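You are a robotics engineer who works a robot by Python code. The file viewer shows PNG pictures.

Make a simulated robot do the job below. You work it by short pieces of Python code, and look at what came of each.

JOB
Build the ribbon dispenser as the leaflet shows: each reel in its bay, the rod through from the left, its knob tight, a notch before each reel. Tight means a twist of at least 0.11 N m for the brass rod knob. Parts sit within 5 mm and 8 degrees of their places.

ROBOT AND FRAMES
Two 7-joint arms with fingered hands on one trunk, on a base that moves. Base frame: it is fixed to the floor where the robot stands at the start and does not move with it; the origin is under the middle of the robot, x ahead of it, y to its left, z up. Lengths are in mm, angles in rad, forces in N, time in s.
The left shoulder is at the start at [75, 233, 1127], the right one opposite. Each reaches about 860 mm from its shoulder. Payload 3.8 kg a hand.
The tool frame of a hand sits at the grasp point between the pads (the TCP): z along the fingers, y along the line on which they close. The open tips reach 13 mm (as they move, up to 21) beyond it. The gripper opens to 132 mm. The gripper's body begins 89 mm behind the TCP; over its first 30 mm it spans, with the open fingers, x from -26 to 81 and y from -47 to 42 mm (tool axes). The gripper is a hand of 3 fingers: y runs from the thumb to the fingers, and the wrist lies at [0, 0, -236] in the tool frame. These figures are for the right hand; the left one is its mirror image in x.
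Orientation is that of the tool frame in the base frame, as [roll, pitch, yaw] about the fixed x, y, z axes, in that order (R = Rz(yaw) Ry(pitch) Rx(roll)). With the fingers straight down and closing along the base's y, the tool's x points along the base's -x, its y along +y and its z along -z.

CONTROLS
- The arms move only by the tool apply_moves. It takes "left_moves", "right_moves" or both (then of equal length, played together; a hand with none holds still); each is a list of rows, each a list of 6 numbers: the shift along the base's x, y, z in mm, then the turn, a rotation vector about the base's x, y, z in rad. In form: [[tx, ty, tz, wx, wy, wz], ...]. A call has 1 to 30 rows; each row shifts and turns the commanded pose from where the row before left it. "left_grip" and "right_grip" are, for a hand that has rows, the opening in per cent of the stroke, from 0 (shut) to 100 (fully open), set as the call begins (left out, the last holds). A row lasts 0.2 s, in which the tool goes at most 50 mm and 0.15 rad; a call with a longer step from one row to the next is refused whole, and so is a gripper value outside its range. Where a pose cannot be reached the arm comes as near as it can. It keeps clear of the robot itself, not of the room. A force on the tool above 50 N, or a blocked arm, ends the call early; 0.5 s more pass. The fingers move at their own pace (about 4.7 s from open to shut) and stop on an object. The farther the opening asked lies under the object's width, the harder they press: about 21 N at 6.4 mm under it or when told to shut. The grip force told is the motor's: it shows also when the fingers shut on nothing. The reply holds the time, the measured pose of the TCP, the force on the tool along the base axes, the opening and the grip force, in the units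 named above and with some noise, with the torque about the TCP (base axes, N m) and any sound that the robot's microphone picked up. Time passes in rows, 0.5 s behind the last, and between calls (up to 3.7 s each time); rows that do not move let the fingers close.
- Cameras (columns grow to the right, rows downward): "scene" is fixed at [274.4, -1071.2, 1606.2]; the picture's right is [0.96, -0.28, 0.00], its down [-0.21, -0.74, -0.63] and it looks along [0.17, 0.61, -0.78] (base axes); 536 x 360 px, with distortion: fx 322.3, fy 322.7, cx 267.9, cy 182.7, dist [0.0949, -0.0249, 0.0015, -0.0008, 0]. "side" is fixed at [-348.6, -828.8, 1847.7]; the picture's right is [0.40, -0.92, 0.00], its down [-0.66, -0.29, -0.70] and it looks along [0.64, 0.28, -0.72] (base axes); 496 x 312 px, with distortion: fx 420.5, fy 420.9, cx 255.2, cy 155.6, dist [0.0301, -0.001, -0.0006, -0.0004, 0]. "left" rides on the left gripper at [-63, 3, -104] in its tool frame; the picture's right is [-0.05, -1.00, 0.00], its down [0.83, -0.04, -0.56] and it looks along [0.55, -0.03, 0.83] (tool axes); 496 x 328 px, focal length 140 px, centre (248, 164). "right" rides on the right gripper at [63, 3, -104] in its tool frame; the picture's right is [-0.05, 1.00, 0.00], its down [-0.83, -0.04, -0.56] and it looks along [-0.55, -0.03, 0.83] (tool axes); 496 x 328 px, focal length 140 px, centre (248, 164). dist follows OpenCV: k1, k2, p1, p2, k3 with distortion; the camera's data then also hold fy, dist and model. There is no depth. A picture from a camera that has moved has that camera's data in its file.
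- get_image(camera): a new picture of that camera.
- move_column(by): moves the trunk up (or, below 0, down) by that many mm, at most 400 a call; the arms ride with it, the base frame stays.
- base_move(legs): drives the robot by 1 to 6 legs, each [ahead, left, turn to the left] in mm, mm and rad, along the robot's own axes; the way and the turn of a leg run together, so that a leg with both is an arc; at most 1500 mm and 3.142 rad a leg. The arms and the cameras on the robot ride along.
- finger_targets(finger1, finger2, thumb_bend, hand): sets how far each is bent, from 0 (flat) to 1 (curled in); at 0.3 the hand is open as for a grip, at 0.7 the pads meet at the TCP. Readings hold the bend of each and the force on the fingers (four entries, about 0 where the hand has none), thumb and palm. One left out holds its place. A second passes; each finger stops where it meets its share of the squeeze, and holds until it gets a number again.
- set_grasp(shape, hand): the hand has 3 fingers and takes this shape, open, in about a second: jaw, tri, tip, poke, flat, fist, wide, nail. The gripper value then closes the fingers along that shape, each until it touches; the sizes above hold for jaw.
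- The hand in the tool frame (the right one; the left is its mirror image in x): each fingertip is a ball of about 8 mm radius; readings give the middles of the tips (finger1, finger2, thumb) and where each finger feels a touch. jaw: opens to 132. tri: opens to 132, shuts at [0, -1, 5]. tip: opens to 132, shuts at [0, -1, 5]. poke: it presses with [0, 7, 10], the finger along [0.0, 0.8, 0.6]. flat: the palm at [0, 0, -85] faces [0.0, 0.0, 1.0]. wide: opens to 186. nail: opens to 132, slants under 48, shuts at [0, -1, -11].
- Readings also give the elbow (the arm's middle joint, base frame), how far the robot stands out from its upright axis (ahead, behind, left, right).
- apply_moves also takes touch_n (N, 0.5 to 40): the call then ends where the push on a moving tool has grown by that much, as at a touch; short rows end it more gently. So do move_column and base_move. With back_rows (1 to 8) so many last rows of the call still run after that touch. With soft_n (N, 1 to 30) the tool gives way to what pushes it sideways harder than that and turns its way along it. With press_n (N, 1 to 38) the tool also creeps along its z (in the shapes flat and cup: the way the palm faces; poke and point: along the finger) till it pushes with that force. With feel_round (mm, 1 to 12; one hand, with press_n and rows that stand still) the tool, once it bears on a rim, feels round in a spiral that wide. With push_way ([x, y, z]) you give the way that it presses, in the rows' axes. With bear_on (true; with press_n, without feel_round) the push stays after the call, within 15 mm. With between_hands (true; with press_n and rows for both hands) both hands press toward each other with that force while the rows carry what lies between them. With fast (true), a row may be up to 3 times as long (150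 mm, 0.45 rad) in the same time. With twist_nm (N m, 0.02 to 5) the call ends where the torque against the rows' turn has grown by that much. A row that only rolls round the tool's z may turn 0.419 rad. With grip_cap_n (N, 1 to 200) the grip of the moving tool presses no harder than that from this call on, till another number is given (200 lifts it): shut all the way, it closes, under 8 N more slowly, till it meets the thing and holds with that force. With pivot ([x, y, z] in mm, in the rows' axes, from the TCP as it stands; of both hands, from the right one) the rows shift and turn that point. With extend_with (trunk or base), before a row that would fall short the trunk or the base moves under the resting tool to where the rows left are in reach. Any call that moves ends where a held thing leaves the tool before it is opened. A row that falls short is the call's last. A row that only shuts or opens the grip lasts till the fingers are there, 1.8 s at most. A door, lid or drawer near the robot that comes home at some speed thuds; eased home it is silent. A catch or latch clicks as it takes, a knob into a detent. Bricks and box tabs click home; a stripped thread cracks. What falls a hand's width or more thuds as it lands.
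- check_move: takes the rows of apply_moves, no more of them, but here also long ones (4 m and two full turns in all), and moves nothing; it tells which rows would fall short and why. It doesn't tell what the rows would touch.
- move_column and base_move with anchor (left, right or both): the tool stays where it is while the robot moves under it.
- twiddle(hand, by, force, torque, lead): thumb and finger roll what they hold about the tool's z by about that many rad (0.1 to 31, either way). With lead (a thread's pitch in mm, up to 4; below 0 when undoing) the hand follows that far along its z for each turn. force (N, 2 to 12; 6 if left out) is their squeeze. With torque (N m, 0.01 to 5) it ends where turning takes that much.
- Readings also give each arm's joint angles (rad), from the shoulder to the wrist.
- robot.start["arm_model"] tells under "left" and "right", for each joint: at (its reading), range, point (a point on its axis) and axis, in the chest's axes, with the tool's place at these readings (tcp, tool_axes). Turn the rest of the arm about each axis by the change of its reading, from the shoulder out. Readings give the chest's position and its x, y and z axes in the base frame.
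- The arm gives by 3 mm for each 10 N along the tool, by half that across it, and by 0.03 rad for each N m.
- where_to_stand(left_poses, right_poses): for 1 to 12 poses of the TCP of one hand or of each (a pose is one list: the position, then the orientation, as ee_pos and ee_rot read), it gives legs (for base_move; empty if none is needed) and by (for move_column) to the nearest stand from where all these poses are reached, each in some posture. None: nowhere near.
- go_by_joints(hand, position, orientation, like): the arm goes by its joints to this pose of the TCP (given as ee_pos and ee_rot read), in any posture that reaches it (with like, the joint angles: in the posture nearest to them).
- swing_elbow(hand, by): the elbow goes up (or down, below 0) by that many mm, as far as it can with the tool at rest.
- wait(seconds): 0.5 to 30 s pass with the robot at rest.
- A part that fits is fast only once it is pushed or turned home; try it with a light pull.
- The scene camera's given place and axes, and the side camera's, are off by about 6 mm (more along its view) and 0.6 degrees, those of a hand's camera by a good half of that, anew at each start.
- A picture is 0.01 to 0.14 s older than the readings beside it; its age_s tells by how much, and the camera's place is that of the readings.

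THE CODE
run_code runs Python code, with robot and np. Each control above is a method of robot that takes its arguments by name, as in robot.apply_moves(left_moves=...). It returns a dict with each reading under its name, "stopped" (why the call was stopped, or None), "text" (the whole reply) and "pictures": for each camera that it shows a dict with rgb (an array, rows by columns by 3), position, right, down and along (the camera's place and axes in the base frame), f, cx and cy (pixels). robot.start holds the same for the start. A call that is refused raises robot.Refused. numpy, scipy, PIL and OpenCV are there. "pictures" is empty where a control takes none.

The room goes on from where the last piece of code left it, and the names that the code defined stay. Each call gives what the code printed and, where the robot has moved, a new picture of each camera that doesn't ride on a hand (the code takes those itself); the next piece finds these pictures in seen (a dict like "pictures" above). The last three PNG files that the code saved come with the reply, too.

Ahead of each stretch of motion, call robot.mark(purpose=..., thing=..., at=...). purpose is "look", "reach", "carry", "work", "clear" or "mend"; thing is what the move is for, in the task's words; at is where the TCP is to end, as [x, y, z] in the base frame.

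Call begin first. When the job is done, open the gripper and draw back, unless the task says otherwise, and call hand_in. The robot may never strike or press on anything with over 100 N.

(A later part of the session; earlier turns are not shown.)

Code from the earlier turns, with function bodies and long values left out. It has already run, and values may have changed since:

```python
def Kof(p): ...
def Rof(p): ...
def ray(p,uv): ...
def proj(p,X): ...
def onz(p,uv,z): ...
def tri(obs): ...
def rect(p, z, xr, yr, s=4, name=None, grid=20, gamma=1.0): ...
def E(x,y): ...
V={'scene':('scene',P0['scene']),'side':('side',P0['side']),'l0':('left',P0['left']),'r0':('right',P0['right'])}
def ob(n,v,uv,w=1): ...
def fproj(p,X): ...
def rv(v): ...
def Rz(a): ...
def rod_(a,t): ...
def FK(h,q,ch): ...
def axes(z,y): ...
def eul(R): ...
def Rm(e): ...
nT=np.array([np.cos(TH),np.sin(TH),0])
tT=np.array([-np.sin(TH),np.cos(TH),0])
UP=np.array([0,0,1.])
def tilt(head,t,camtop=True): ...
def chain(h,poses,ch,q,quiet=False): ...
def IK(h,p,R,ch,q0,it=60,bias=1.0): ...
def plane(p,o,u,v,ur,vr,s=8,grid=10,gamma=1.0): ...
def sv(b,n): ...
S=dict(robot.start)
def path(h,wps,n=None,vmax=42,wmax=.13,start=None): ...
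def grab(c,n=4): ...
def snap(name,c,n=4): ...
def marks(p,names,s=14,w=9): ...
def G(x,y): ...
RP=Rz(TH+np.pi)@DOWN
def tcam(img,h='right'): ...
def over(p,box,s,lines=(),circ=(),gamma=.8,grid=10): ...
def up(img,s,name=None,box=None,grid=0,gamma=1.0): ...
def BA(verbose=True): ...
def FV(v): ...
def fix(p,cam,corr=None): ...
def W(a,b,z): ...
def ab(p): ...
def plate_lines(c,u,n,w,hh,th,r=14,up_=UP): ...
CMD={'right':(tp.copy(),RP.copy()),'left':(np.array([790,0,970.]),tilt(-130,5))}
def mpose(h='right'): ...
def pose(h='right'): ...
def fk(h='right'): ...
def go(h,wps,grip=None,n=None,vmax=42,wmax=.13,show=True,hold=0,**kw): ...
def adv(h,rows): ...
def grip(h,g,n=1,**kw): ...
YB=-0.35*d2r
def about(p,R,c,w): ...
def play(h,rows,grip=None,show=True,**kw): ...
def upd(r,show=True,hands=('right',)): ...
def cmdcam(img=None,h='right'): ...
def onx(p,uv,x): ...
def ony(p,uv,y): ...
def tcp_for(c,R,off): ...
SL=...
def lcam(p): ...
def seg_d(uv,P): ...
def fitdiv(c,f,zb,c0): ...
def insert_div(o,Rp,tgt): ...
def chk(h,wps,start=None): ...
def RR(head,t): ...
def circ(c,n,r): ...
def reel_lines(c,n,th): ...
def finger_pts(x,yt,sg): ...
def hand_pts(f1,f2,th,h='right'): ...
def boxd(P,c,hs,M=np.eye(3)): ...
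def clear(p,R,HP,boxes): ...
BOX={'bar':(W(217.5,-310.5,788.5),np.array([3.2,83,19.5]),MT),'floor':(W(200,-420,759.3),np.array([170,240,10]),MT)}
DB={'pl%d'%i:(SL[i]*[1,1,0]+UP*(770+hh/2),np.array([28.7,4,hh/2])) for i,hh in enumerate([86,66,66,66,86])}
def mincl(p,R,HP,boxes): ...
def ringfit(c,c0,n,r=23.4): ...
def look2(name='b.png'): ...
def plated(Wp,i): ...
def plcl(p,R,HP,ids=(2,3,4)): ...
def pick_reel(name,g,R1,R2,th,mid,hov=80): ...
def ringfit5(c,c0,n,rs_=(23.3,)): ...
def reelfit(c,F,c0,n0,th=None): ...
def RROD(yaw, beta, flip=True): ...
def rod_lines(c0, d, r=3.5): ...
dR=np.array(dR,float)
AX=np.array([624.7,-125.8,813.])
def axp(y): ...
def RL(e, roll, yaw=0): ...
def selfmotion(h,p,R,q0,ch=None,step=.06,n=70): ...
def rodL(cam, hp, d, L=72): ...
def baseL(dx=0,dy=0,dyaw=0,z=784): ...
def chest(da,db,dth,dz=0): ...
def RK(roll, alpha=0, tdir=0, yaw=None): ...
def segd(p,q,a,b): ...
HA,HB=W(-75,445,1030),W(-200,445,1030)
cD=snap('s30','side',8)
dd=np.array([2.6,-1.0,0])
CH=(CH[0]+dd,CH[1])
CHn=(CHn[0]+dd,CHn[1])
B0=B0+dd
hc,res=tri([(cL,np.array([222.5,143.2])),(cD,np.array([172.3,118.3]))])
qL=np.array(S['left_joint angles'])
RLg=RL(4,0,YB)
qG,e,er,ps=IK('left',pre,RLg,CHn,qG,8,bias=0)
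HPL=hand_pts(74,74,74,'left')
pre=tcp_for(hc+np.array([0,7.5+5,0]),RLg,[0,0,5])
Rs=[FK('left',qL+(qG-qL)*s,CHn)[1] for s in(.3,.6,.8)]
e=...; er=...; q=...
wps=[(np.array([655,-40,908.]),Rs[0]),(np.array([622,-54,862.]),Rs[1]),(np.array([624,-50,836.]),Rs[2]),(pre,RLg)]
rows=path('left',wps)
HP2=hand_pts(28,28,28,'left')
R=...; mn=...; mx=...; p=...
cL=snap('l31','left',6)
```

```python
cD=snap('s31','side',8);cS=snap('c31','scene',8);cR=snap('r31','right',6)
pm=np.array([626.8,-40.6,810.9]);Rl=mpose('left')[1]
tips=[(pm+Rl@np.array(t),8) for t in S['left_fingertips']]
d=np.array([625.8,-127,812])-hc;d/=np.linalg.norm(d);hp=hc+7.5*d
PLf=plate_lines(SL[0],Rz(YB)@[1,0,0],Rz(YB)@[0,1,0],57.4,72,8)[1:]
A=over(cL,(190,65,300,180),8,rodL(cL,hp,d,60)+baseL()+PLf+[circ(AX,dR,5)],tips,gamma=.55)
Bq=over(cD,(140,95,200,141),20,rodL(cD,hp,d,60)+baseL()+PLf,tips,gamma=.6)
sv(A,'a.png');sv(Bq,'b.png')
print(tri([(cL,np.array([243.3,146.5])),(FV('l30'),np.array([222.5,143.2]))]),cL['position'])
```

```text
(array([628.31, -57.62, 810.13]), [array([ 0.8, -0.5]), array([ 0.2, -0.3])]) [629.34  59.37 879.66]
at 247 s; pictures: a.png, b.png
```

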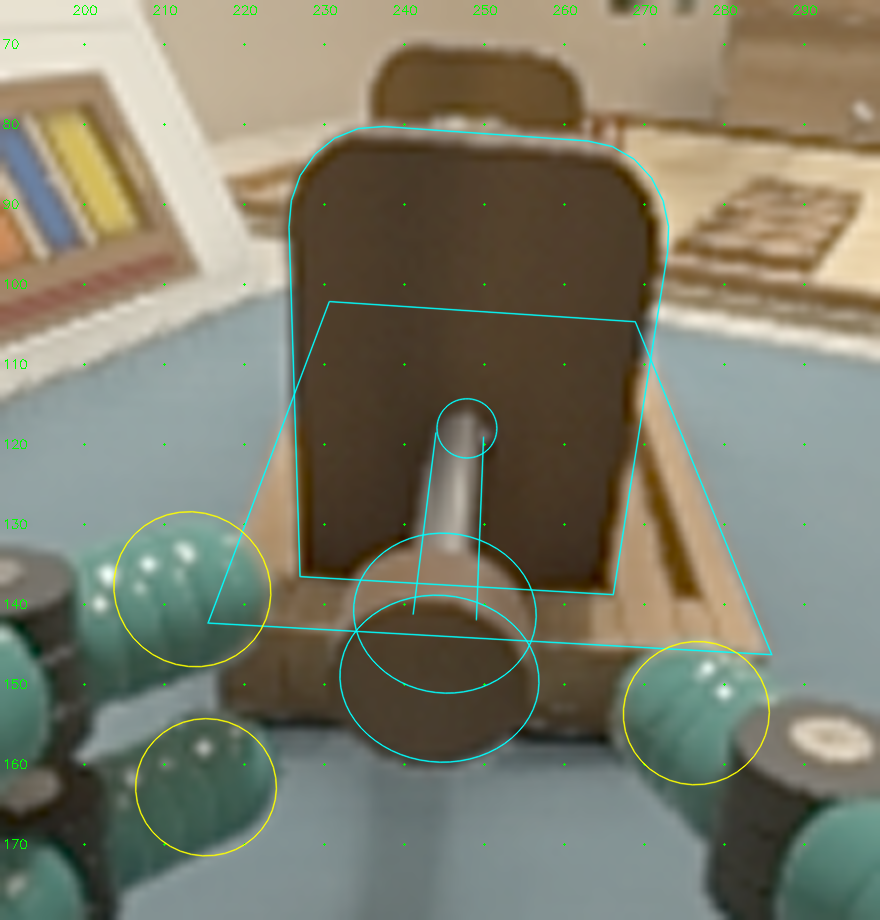

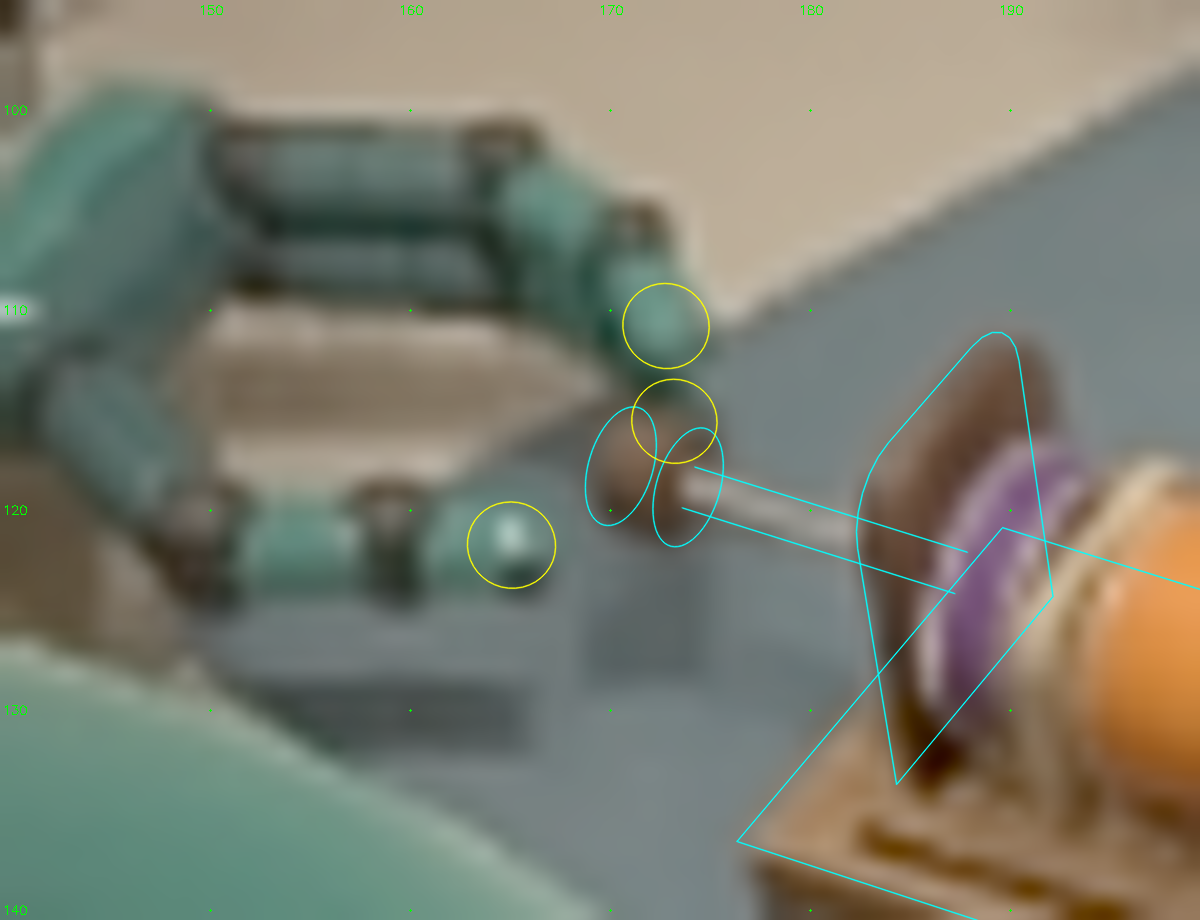

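```python
p,R=pose('left')
pg=p+np.array([-.3,-10,-.6])
robot.mark(purpose='reach',thing="rod's head",at=pg.round().tolist())
r=go('left',[(pg,R)],vmax=5)
r=grip('left',0,n=1,grip_cap_n=10)
cL=snap('l32','left',6)
sv(up(cL['rgb'],8,None,(190,65,300,180),10,gamma=.6),'a.png')
```

```text
t 248.0 stopped: None {} chest [146.8, -290.4, 1112.0]
  left [627.2, -51.2, 811.0] fk [626.7 -50.7 811.1] [-3.128, 1.501, 1.58] F [-0.1, 1.0, 0.0] T [-0.04, 0.02, -0.01] w 38.0 g 0.0 
   ff [0.0, 0.0, 0.0, 0.1, 0.0, 0.1] tips [[-12.3, 27.4, 5.0], [12.2, 27.6, 4.5], [-0.8, -27.6, 4.5]] q [1.187, 1.333, -1.651, 1.161, 0.375, 1.433, 2.278] elb [424.5, 185.1, 1048.8]
   cmd [627.43 -50.78 810.05]
t 249.6 stopped: None {'left_mean force': [0.1, -0.13, -0.09], 'left_touch': [[-7.5, 11.6, 4.5], [8.0, 12.6, 4.9], [0.4, -10.8, 4.6]], 'right_mean force': [-0.03, -0.04, 0.12]} chest [146.8, -290.3, 1112.0]
  left [627.2, -51.1, 810.9] fk [626.7 -50.7 811.1] [-3.127, 1.501, 1.582] F [-0.3, 1.4, 0.0] T [0.03, -0.02, -0.01] w 16.3 g 7.2 
   ff [3.1, 4.2, 0.0, 0.1, 6.6, 0.0] tips [[-12.3, 15.0, 5.1], [11.8, 17.4, 4.7], [0.9, -16.0, 3.5]] q [1.187, 1.333, -1.651, 1.161, 0.375, 1.433, 2.278] elb [424.5, 185.1, 1048.8]
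   cmd [627.43 -50.78 810.05]
at 250 s; pictures: scene, side, a.png
```

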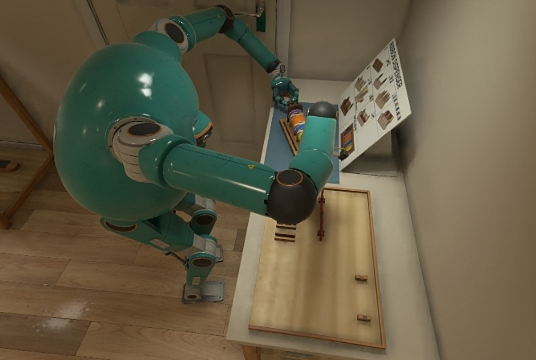

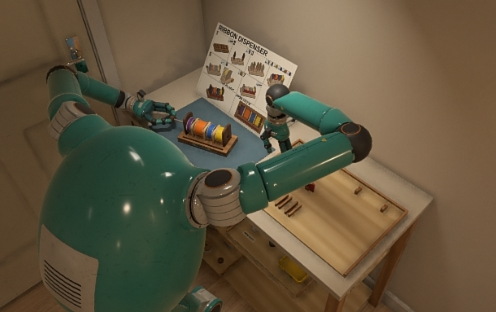

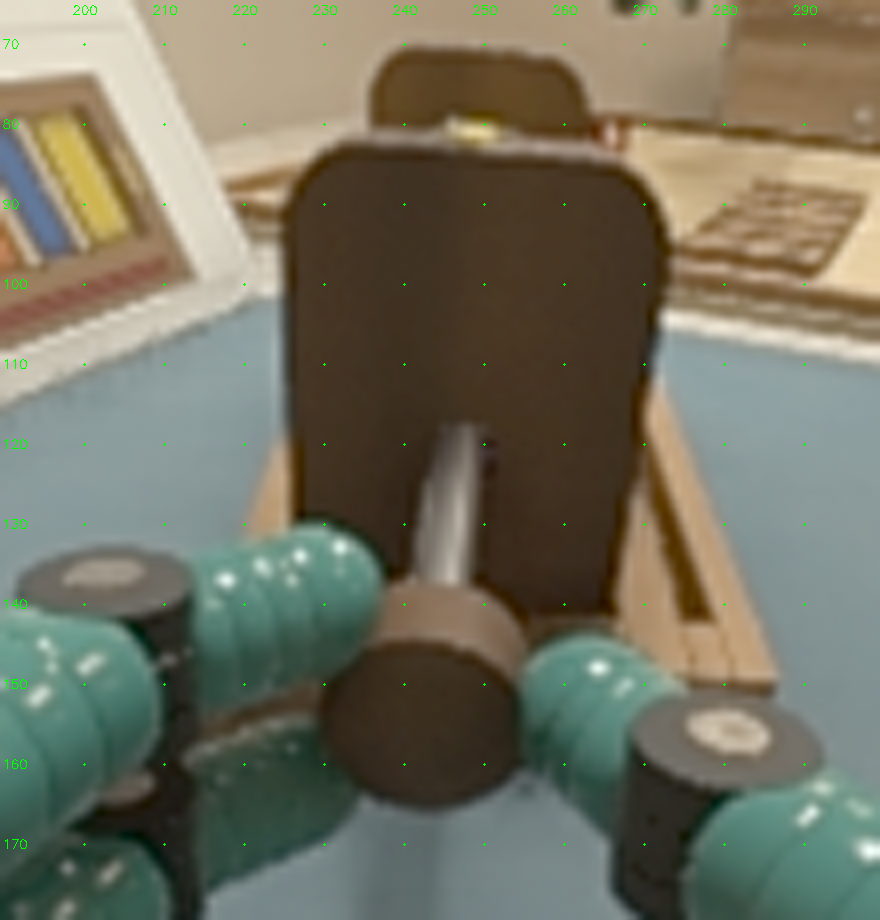

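```python
p,R=pose('left')
dR=np.array([-.011,-1,0.])
R1=rv([.02,0,.02])@R
p1=p+np.array([-3.,1.0,3.0])
robot.mark(purpose='work',thing="rod (push it home)",at=[624,-112,813])
r=go('left',[(p1,R1),(p1+dR*5,R1),(p1+dR*57,R1)],vmax=2.6,wmax=.02,touch_n=2.5)
cL=snap('l33','left',6);cR=snap('r33','right',6)
sv(np.hstack([up(cL['rgb'],7,None,(190,65,300,190),10,gamma=.6),up(cR['rgb'],7,None,(10,95,150,220),10,gamma=.6)]),'a.png')
```

```text
t 255.3 stopped: None {'left_touch': [[-7.7, 11.1, 5.0], [7.6, 12.8, 5.1], [-0.2, -10.0, 4.2]]} chest [146.8, -290.4, 1112.0]
  left [624.4, -107.4, 812.9] fk [ 623.6 -106.2  813.7] [3.105, 1.482, 1.548] F [0.9, -0.5, -0.4] T [0.03, 0.02, 0.01] w 16.1 g 6.8 
   ff [3.3, 4.4, 0.0, 0.0, 6.8, 0.0] tips [[-12.3, 15.0, 5.1], [11.8, 17.4, 4.7], [0.9, -16.0, 3.5]] q [1.218, 1.349, -1.627, 1.361, 0.379, 1.218, 2.257] elb [426.9, 181.9, 1054.5]
   cmd [ 623.8  -106.78  813.05]
at 255 s; pictures: scene, side, a.png
```

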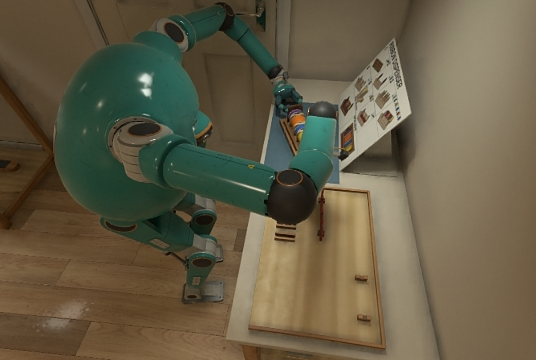

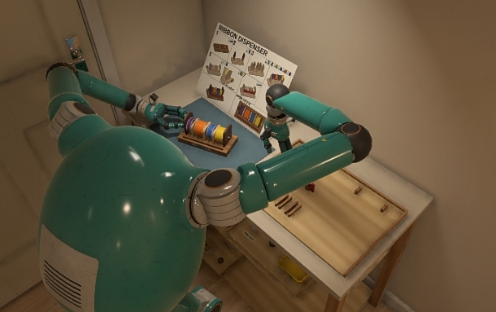

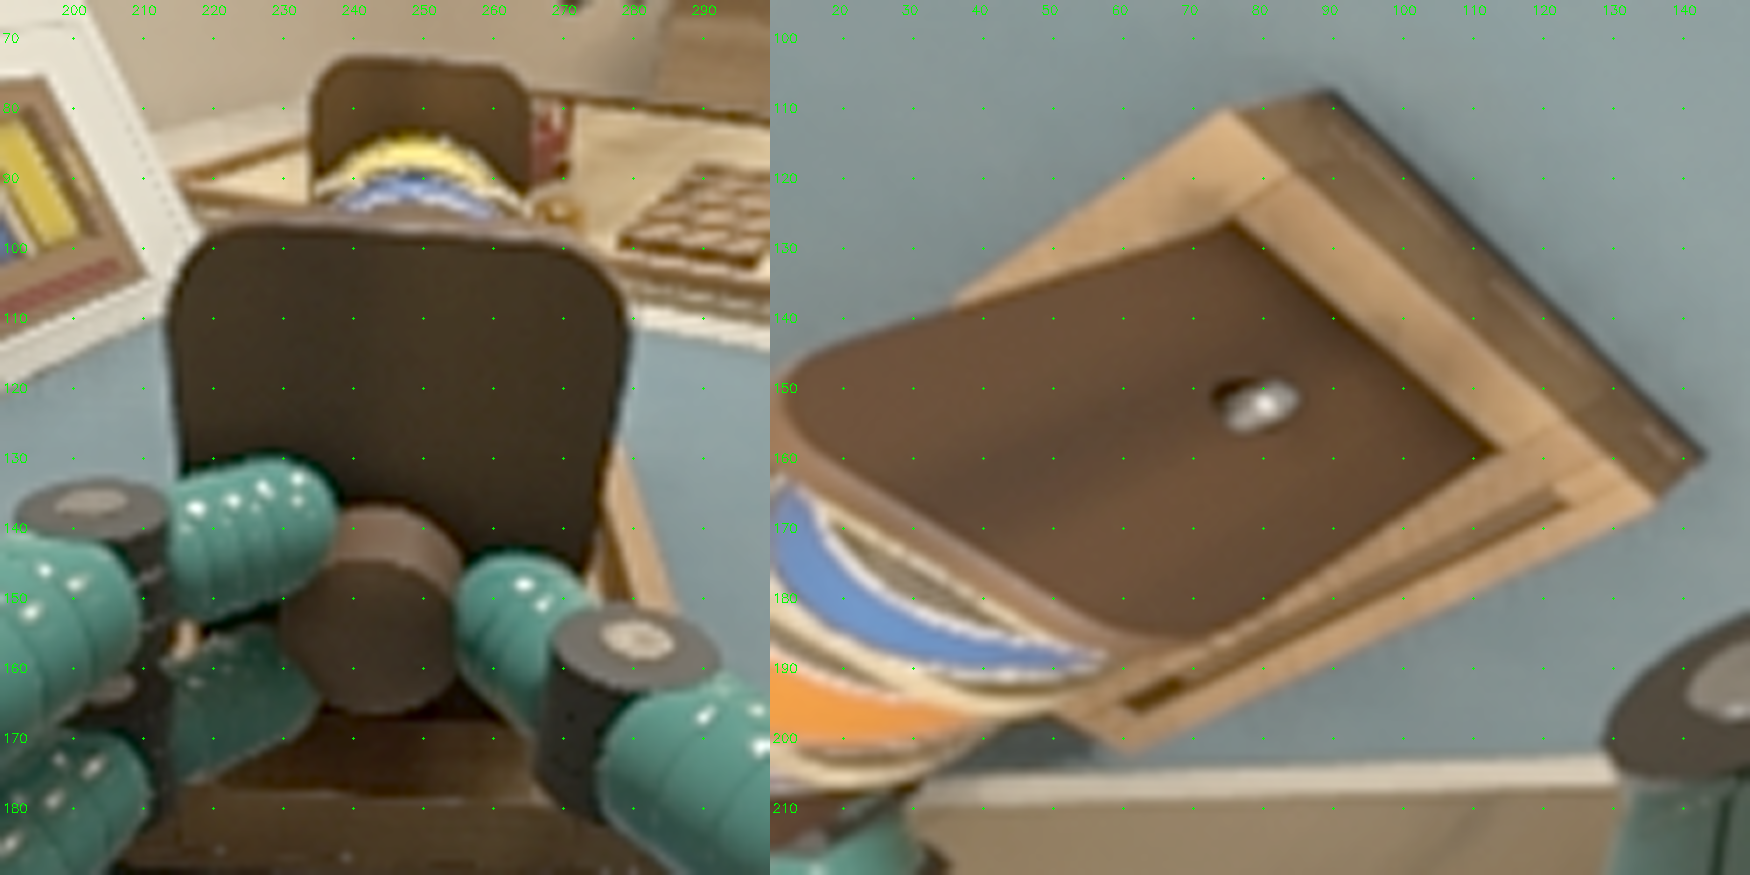

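```python
p,R=pose('left')
R1=rv([0,0,.006])@R
r=go('left',[(p+dR*9,R1)],vmax=.7,wmax=.02,touch_n=1.8)
cL=snap('l34','left',6);cR=snap('r34','right',8);cD=snap('s34','side',8)
sv(np.hstack([up(cL['rgb'],7,None,(190,65,300,190),10,gamma=.6),up(cR['rgb'],7,None,(10,95,150,220),10,gamma=.6)]),'a.png')
sv(np.vstack([up(V['s30'][1]['rgb'],10,None,(150,100,245,160),10,gamma=.7),up(cD['rgb'],10,None,(150,100,245,160),10,gamma=.7)]),'b.png')
```

```text
t 258.9 stopped: stopped in row 15 (left hand): the force on the tool changed by as much as was asked; the commanded pose now lies on the row's line, as far along as the tool got {'left_touch': [[-6.6, 11.0, 5.3], [8.1, 12.5, 4.7], [-0.1, -10.2, 3.4]]} chest [146.8, -290.2, 1112.0]
  left [624.1, -114.1, 815.3] fk [ 623.3 -113.4  813.5] [3.103, 1.482, 1.555] F [-1.0, 1.3, -0.8] T [0.0, -0.02, -0.04] w 16.0 g 8.2 
   ff [3.9, 5.4, 0.0, 0.1, 7.9, 0.0] tips [[-12.3, 15.0, 5.1], [11.8, 17.4, 4.7], [0.9, -16.0, 3.5]] q [1.216, 1.349, -1.62, 1.386, 0.386, 1.187, 2.251] elb [426.9, 181.9, 1054.5]
   cmd [ 623.72 -113.87  813.05]
at 259 s; pictures: scene, side, a.png, b.png
```

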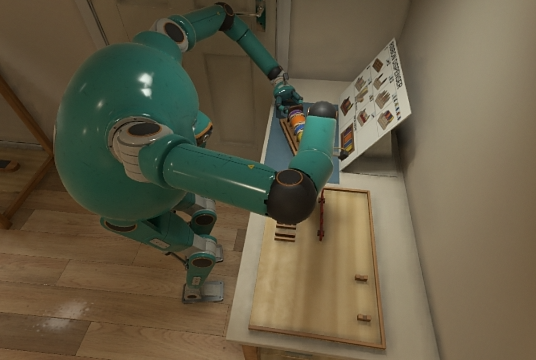

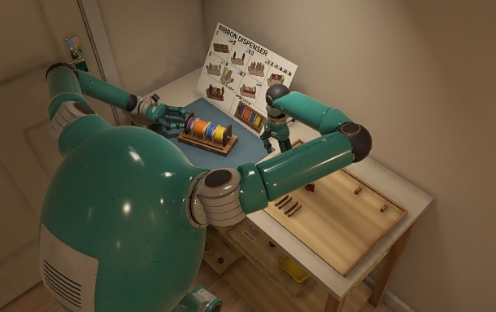

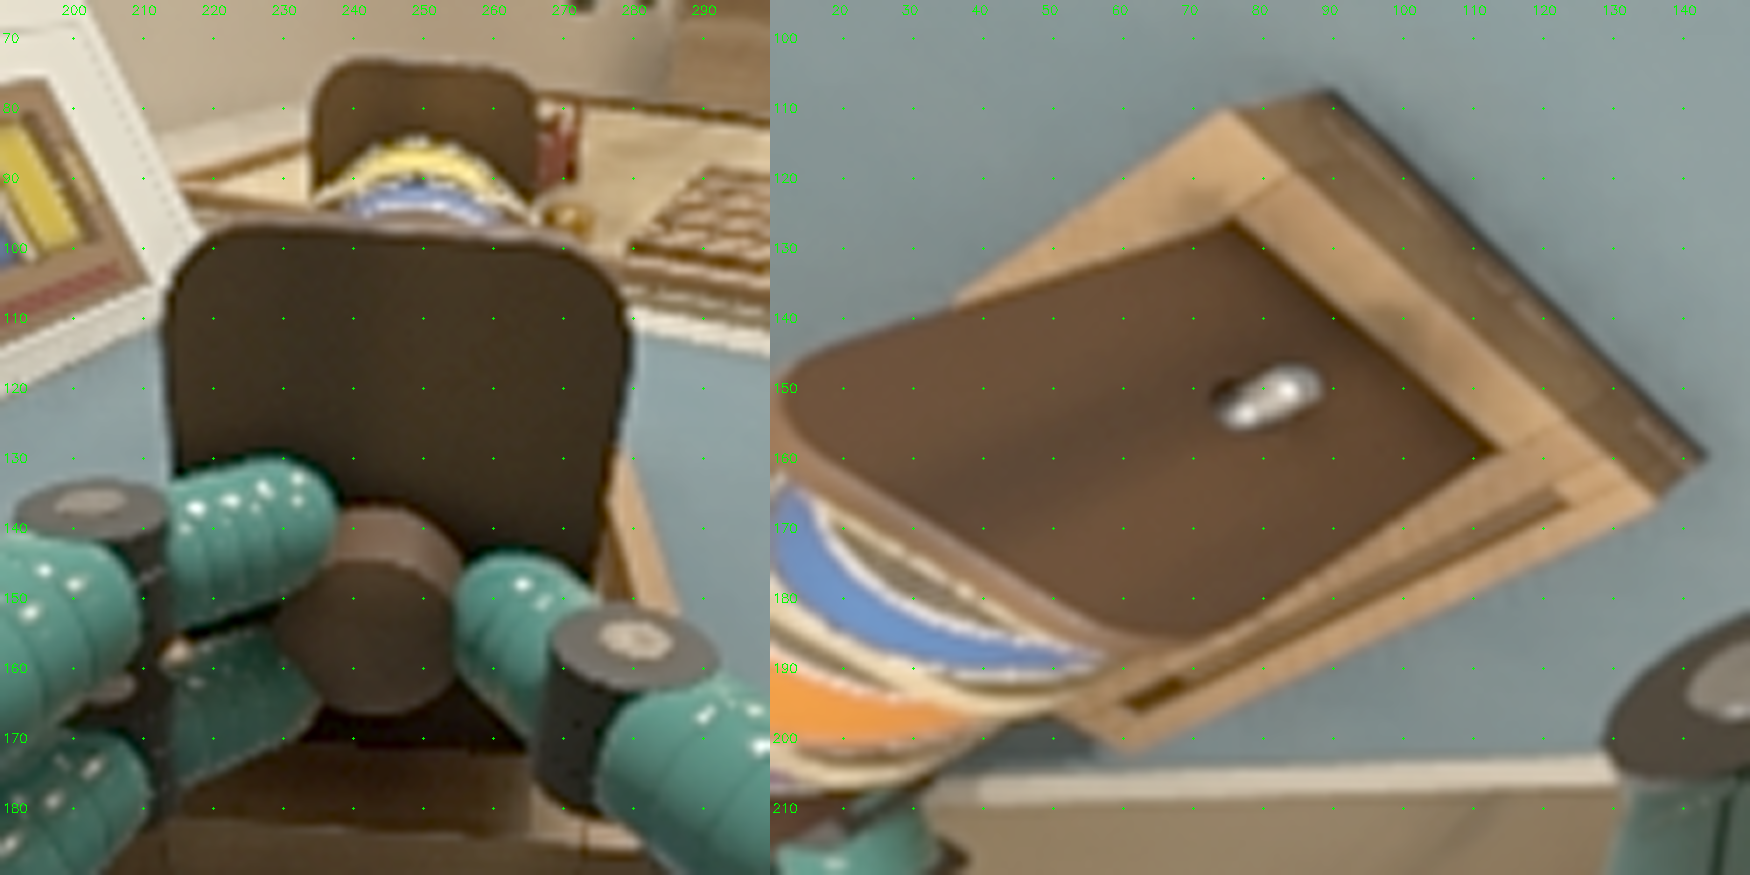

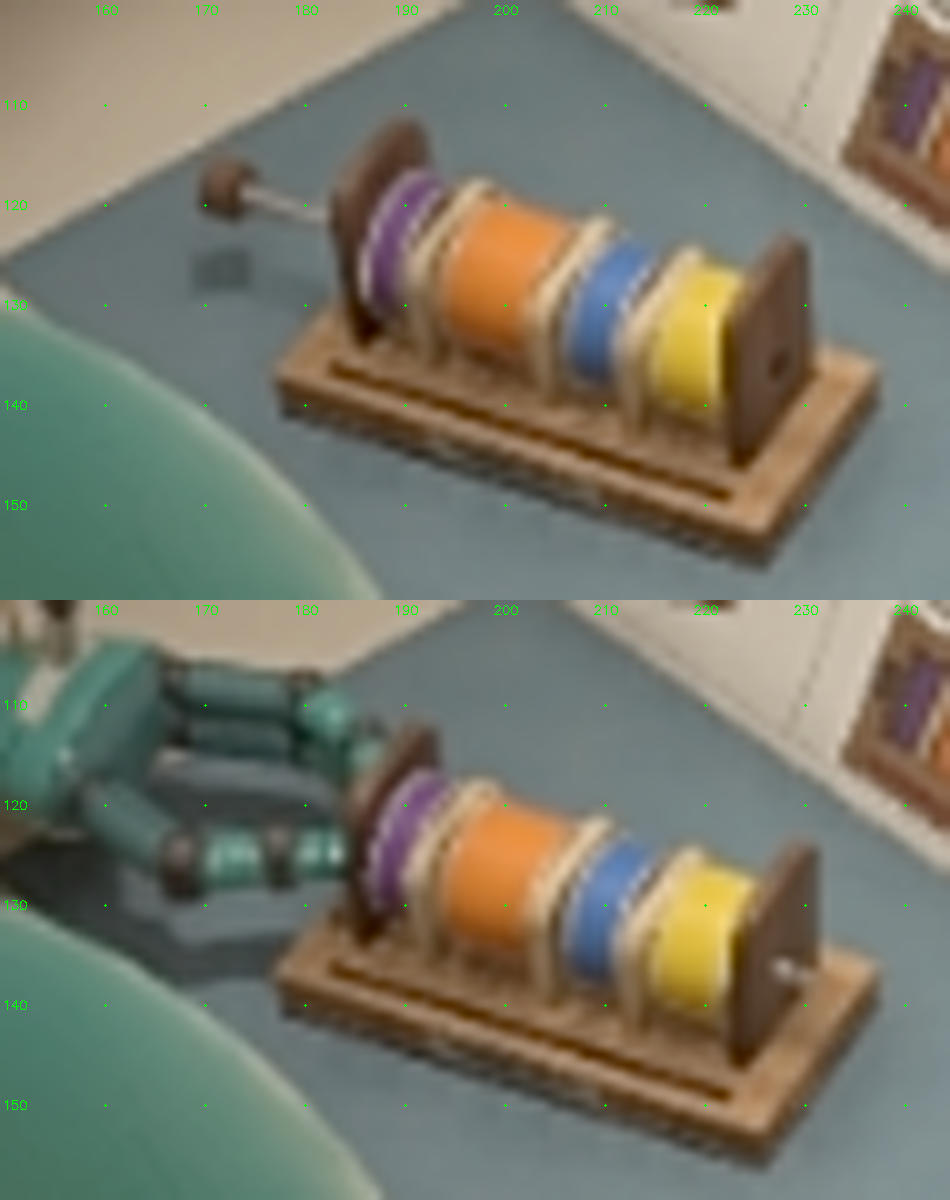

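```python
cS=snap('c34','scene',8)
print(tri([(cR,np.array([86.3,149.6])),(cD,np.array([230.6,137.2]))]))
for y in(-303,-305): print(ony(cR,np.array([86.3,149.6]),y))
print(ony(cR,np.array([77.3,152.9]),-291.5),onz(cR,np.array([86.3,149.6]),812.5),cR['position'])
def hand2(yf,yt,h='right'):
    P=[list(x) for x in hand_pts(yf,yf,yt,'right')]
    for x,y,sg,(r1,h1,r2,h2) in((12,yf,1,(8.3,9,9.8,10.5)),(-12,yf,1,(8.3,9,9.8,10.5)),(0,yt,-1,(9.5,10,11,12))):
        for (yy,zz,r,hl) in((y+np.interp(y,[10,50,74],[13.5,7,0]),-14.5,r1,h1),(np.interp(y,[10,32,50,74],[40,51,58,62]),-44,r2,h2),(28,-85,r2+1,h2+1)):
            for a_ in np.linspace(0,2*np.pi,12,endpoint=False):
                for s in(-1,1): P.append([x+s*hl,sg*yy+r*np.cos(a_),zz+r*np.sin(a_),0])
    P=np.array(P)
    if h=='left': P[:,0]*=-1
    return P
print(BOX)
def tabbox(a0,a1,b0,b1,z0,z1): return (np.array([(a0+a1)/2,(b0+b1)/2,(z0+z1)/2]),np.array([a1-a0,b1-b0,z1-z0])/2)
TB={'bar':tabbox(214.9,220.7,-391.8,-228.3,769,807.5),'hold':tabbox(206,229,-257,-243,768,779),'rim':tabbox(62,440,-205,-195,755,776),'floor':tabbox(62,440,-760,-200,750,768),'mat':tabbox(60,330,-185,200,750,762.4),'rack':tabbox(86,146,-405,-220,768,780)}
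def bd(X,c,hs):
    q=abs(X-c)-hs;return np.linalg.norm(np.maximum(q,0),axis=1)+np.minimum(q.max(1),0)
def allcl(p,R,HP,skip=()):
    Wp=p+HP[:,:3]@R.T;A_=np.c_[Wp@nT-525,Wp@tT,Wp[:,2]];o={}
    for n,b in TB.items(): o[n]=(bd(A_,*b)-HP[:,3]).min()
    for n,b in DB.items(): o[n]=(bd(Wp,*b)-HP[:,3]).min()
    return {k:round(float(v),1) for k,v in o.items() if v<12 and k not in skip}
GP=np.array([623.3,-302,812.5])
for al,de in((8,30),(8,45),(10,30),(12,20)):
    print('alpha',al,'delta',de)
    for roll in(-45,-35,-25,0,15,22,30):
        R=RK(roll,al,roll+de);p=tcp_for(GP,R,[0,2,4.5])
        print('  ',roll,allcl(p,R,hand2(18,18)),'open',allcl(p,R,hand2(22,22),('pl4','bar','rim','floor','hold')))
    T=np.array([[12,18,5],[-12,18,5],[0,-18,3.8]]);print('  tips y',((p+T@R.T)[:,1]+291.3).round(1))
```

```text
(array([ 622.17, -305.31,  811.7 ]), [array([-0.4,  0. ]), array([0. , 0.1])])
[ 622.13 -303.    809.71]
[ 622.03 -305.    811.13]
[ 623.82 -291.5   812.4 ] [ 621.93 -306.91  812.5 ] [ 610.65 -527.19  969.86]
{'bar': (array([ 567.16, -571.01,  788.5 ]), array([ 3.2, 83. , 19.5]), array([[ 0.92,  0.38,  0.  ],
       [-0.38,  0.92,  0.  ],
       [ 0.  ,  0.  ,  1.  ]])), 'floor': (array([ 509.09, -665.47,  759.3 ]), array([170, 240,  10]), array([[ 0.92,  0.38,  0.  ],
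       [-0.38,  0.92,  0.  ],
       [ 0.  ,  0.  ,  1.  ]]))}
alpha 8 delta 30
   -45 {'bar': 0.1, 'mat': 8.2, 'pl4': -0.0, 'base': 3.0} open {'mat': 6.8, 'base': 0.6}
   -35 {'bar': 2.8, 'pl4': -0.0, 'base': 5.8} open {'base': 4.5}
   -25 {'bar': 5.2, 'pl4': 0.0, 'base': 8.4} open {'base': 7.7}
   0 {'bar': 10.1, 'pl4': 0.0, 'base': 8.5} open {'base': 8.4}
   15 {'pl4': 0.1, 'base': 3.4} open {'base': 2.4}
   22 {'pl4': 0.1, 'base': 1.2} open {'base': -0.2}
   30 {'mat': 8.1, 'pl4': 0.1, 'base': -1.0} open {'mat': 7.1, 'base': -2.8}
  tips y [ -7.8 -10.6 -12.7]
alpha 8 delta 45
   -45 {'bar': 3.8, 'mat': 8.5, 'pl4': -0.2, 'base': 3.3} open {'mat': 7.1, 'base': 1.0}
   -35 {'bar': 6.1, 'pl4': -0.2, 'base': 6.4} open {'base': 4.7}
   -25 {'bar': 8.1, 'pl4': -0.2, 'base': 9.0} open {'base': 8.3}
   0 {'bar': 11.9, 'pl4': -0.2, 'base': 8.4} open {'base': 8.4}
   15 {'pl4': -0.1, 'base': 2.6} open {'base': 1.9}
   22 {'pl4': -0.1, 'base': 0.8} open {'mat': 11.6, 'base': -0.6}
   30 {'rim': 11.1, 'mat': 6.4, 'pl4': -0.1, 'base': -1.4} open {'mat': 5.4, 'base': -3.2}
  tips y [ -7.6  -9.9 -13.3]
alpha 10 delta 30
   -45 {'bar': 5.3, 'mat': 10.0, 'pl4': -0.7, 'base': 3.5} open {'mat': 8.6, 'base': 1.1}
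   -35 {'bar': 8.2, 'pl4': -0.6, 'base': 6.7} open {'base': 5.0}
   -25 {'bar': 10.9, 'pl4': -0.6, 'base': 9.4} open {'base': 8.7}
   0 {'pl4': -0.6, 'base': 8.5} open {'base': 8.4}
   15 {'pl4': -0.6, 'base': 3.6} open {'base': 2.6}
   22 {'pl4': -0.6, 'base': 1.4} open {'base': -0.0}
   30 {'mat': 8.9, 'pl4': -0.6, 'base': -0.8} open {'mat': 7.9, 'base': -2.7}
  tips y [ -7.1 -10.7 -13. ]
alpha 12 delta 20
   -45 {'bar': 7.8, 'mat': 11.1, 'pl4': -1.0, 'base': 3.5} open {'mat': 9.7, 'base': 1.1}
   -35 {'bar': 11.1, 'pl4': -0.9, 'base': 6.8} open {'base': 5.1}
   -25 {'pl4': -0.9, 'base': 9.5} open {'base': 8.8}
   0 {'pl4': -0.9, 'base': 8.5} open {'base': 8.5}
   15 {'pl4': -0.9, 'base': 4.2} open {'base': 3.2}
   22 {'pl4': -0.9, 'base': 2.0} open {'base': 0.6}
   30 {'mat': 11.2, 'pl4': -0.9, 'base': -0.2} open {'mat': 10.2, 'base': -2.0}
  tips y [ -6.8 -11.5 -12.7]
at 259 s; pictures: none, as the robot has not moved
```

```python
pl,Rl=pose('left')
HP=hand_pts(16,16,16,'left')
sp=[(pl+Rl@x[:3],x[3]) for x in HP[45:]]
A=over(cD,(95,65,200,145),10,[],sp,gamma=.6)
pr,Rr=pose('right');HPr=hand_pts(27,27,27,'right')
sp=[(pr+Rr@x[:3],x[3]) for x in HPr[45:]]
Bq=over(cD,(250,80,310,160),10,[],sp,gamma=.6)
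sv(np.hstack([A,Bq]),'a.png')
sv(over(FV('l31'),(230,0,320,80),8,[],sp,gamma=.7),'b.png')
K0=np.array([555.7,-501.5,782.])
sv(plane(cR,K0,-tT,nT,(-45,45),(-45,45),s=9,grid=5,gamma=.8),'c.png')
```

```text
at 259 s; pictures: a.png, b.png, c.png
```

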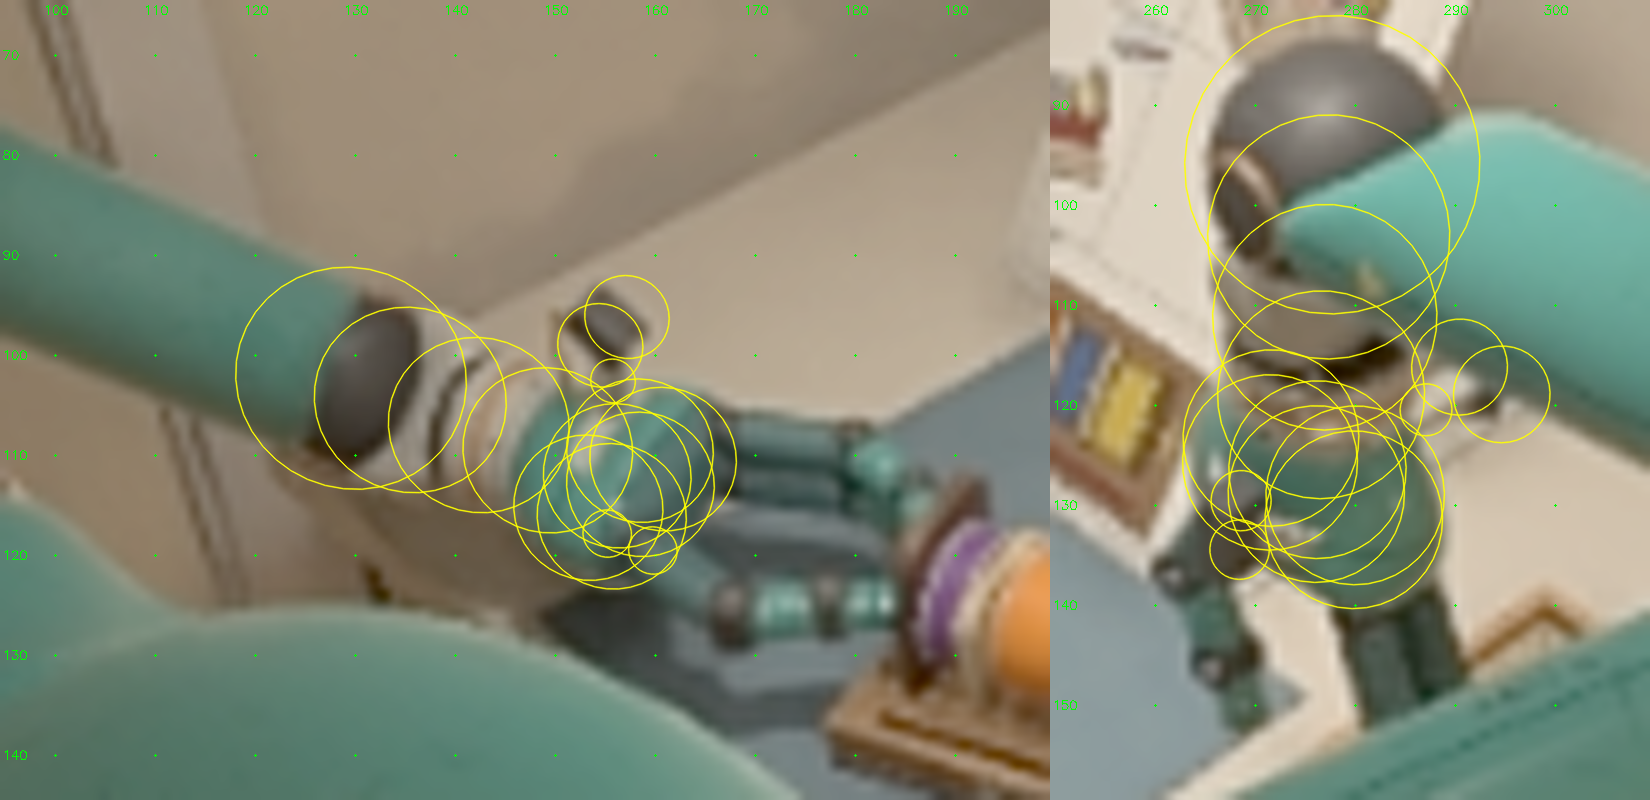

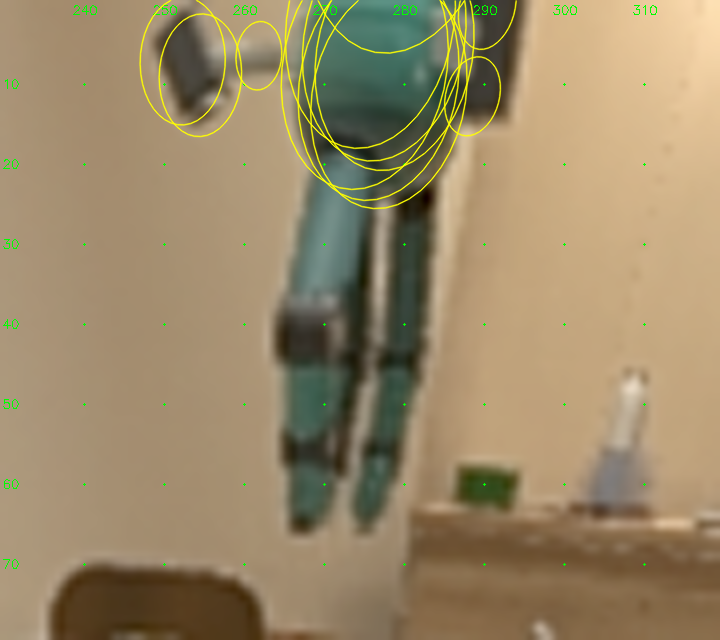

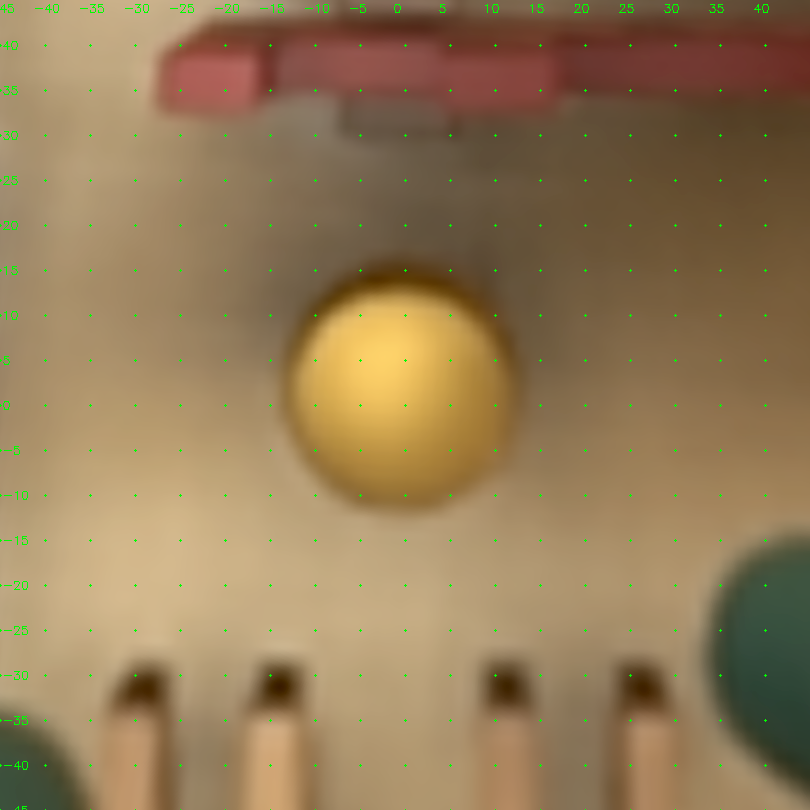

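```python
AL,DE,RO=7.5,5,8
Rrel=tilt(90,90,True).T@RK(0,AL,DE,0)
Rpk=RP@Rrel
KC=np.array([556.5,-501.5,768+10.3])
OFFK=np.array([0,2,4.7])
pk=tcp_for(KC,Rpk,OFFK)
T=np.array(S['right_fingertips']);print(pk,(pk+T@Rpk.T)[:,2]-768,allcl(pk,Rpk,hand2(26.5,27.5)))
if chk('right',[(pk+UP*30,Rpk),(pk-UP*3,Rpk)]):
    robot.mark(purpose='reach',thing='brass rod knob',at=pk.round().tolist())
    r=go('right',[(pk+UP*35,Rpk),(pk+UP*3.5,Rpk)],vmax=22)
    cR=snap('r35','right',6)
    pm,Rm_=mpose('right');pm=(pm+fk('right')[0])/2
    sv(over(cR,(185,110,320,210),9,[circ([556.5,-501.5,782],UP,12.7),circ([556.5,-501.5,768],UP,12.7)],[(pm+Rm_@t,8) for t in T],gamma=.7),'a.png')
```

```text
[ 557.81 -499.94  782.98] [ 8.52 11.46 11.28] {'bar': 7.5, 'rim': 6.7, 'floor': 0.2}
every row is in reach
t 260.6 stopped: None {'left_touch': [[-6.8, 10.7, 5.2], [8.4, 12.6, 5.9], [0.0, -10.2, 4.3]]} chest [146.7, -290.3, 1112.0]
  right [557.2, -501.6, 786.8] fk [ 556.5 -501.5  785.8] [-3.13, 0.132, -0.388] F [-0.5, 0.1, 0.7] T [0.02, -0.01, 0.01] w 36.3 g 0.1 
   ff [0.1, 0.0, 0.0, 0.0, 0.0, 0.1] tips [[12.3, 27.0, 4.6], [-11.7, 25.4, 4.8], [0.4, -27.6, 4.0]] q [1.724, 1.016, -1.496, 1.768, -1.496, 1.295, -0.229] elb [405.2, -740.5, 1106.8]
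   cmd [ 557.81 -499.94  786.48]
at 261 s; pictures: scene, side, a.png
```

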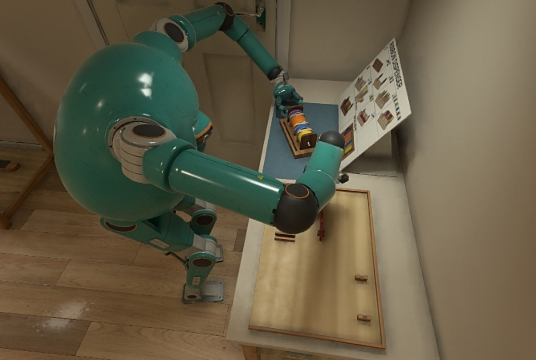

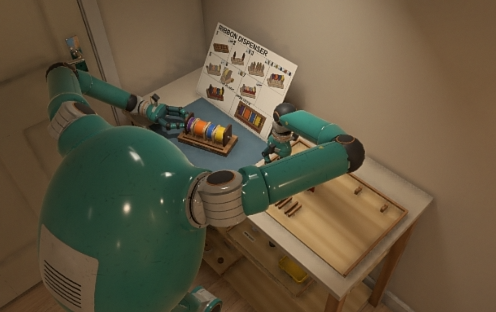

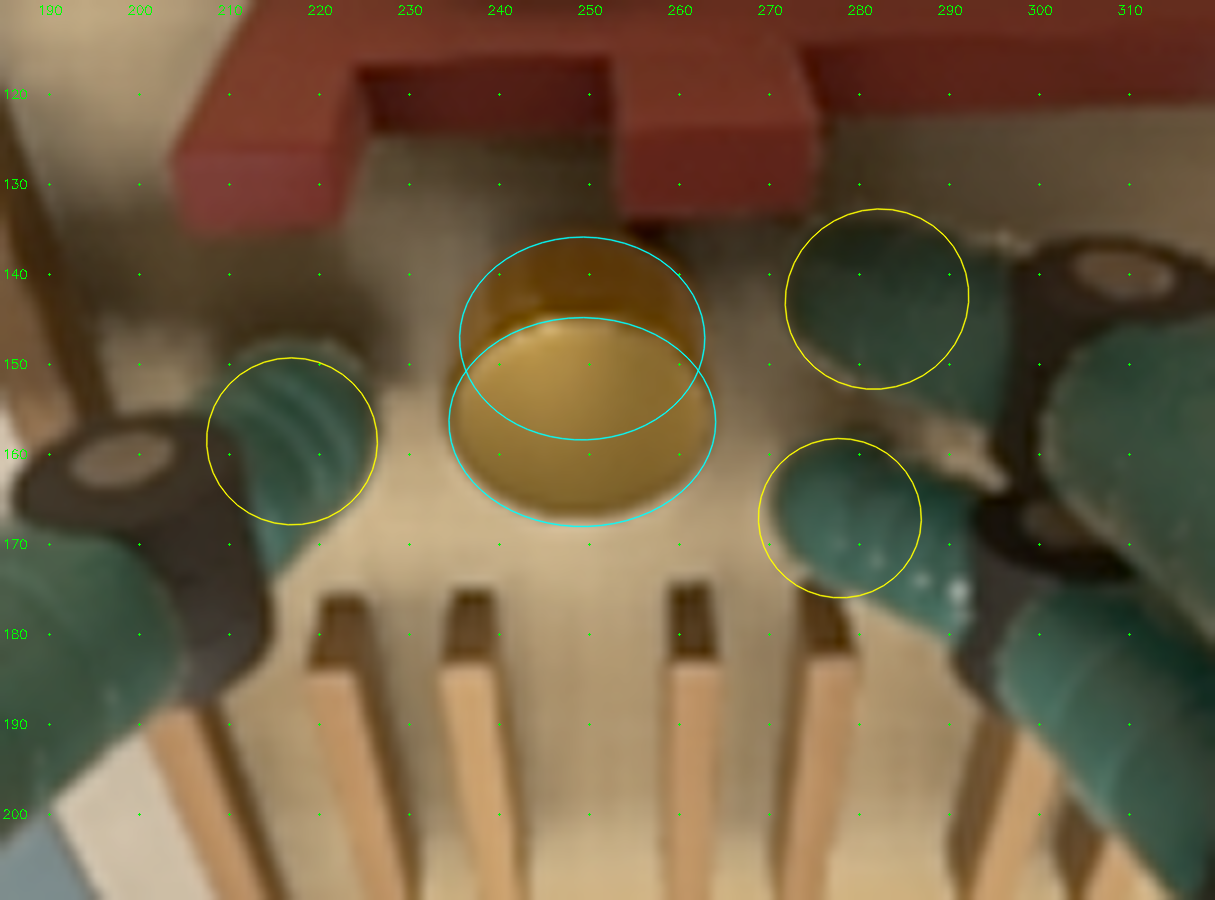

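```python
p,R=pose('right')
rows=[[.25,.45,-.9,0,0,0]]*3+[[0,0,-.6,0,0,0]]*7+[[0,0,1.0,0,0,0]]
r=upd(robot.apply_moves(right_moves=rows,touch_n=1.8,back_rows=1))
pm=(mpose('right')[0]+fk('right')[0])/2
CMD['right']=(np.array([p[0]+.75,p[1]+1.35,pm[2]]),R);print(CMD['right'][0])
if r['stopped'] and max(S['right_finger forces'])<1.5:
    r=grip('right',0,n=1,grip_cap_n=200)
cR=snap('r36','right',6)
sv(up(cR['rgb'],9,None,(185,110,320,210),10,gamma=.7),'a.png')
```

```text
t 262.8 stopped: None {'left_touch': [[-7.4, 10.8, 6.0], [7.3, 11.7, 4.6], [0.3, -10.2, 4.0]], 'a touch in row 6; it went on from row 11': ''} chest [146.8, -290.2, 1112.0]
  right [557.9, -498.9, 785.7] fk [ 557.2 -498.6  785.6] [-3.13, 0.132, -0.388] F [-0.3, 0.3, -0.8] T [0.0, 0.03, 0.01] w 36.7 g 0.0 
   ff [0.1, 0.0, 0.1, 0.1, 0.0, 0.0] tips [[12.3, 27.0, 4.6], [-11.7, 25.4, 4.8], [0.4, -27.6, 4.0]] q [1.724, 1.009, -1.494, 1.765, -1.497, 1.295, -0.225] elb [404.1, -734.8, 1105.4]
[ 558.56 -498.59  785.64]
at 263 s; pictures: scene, side, a.png
```

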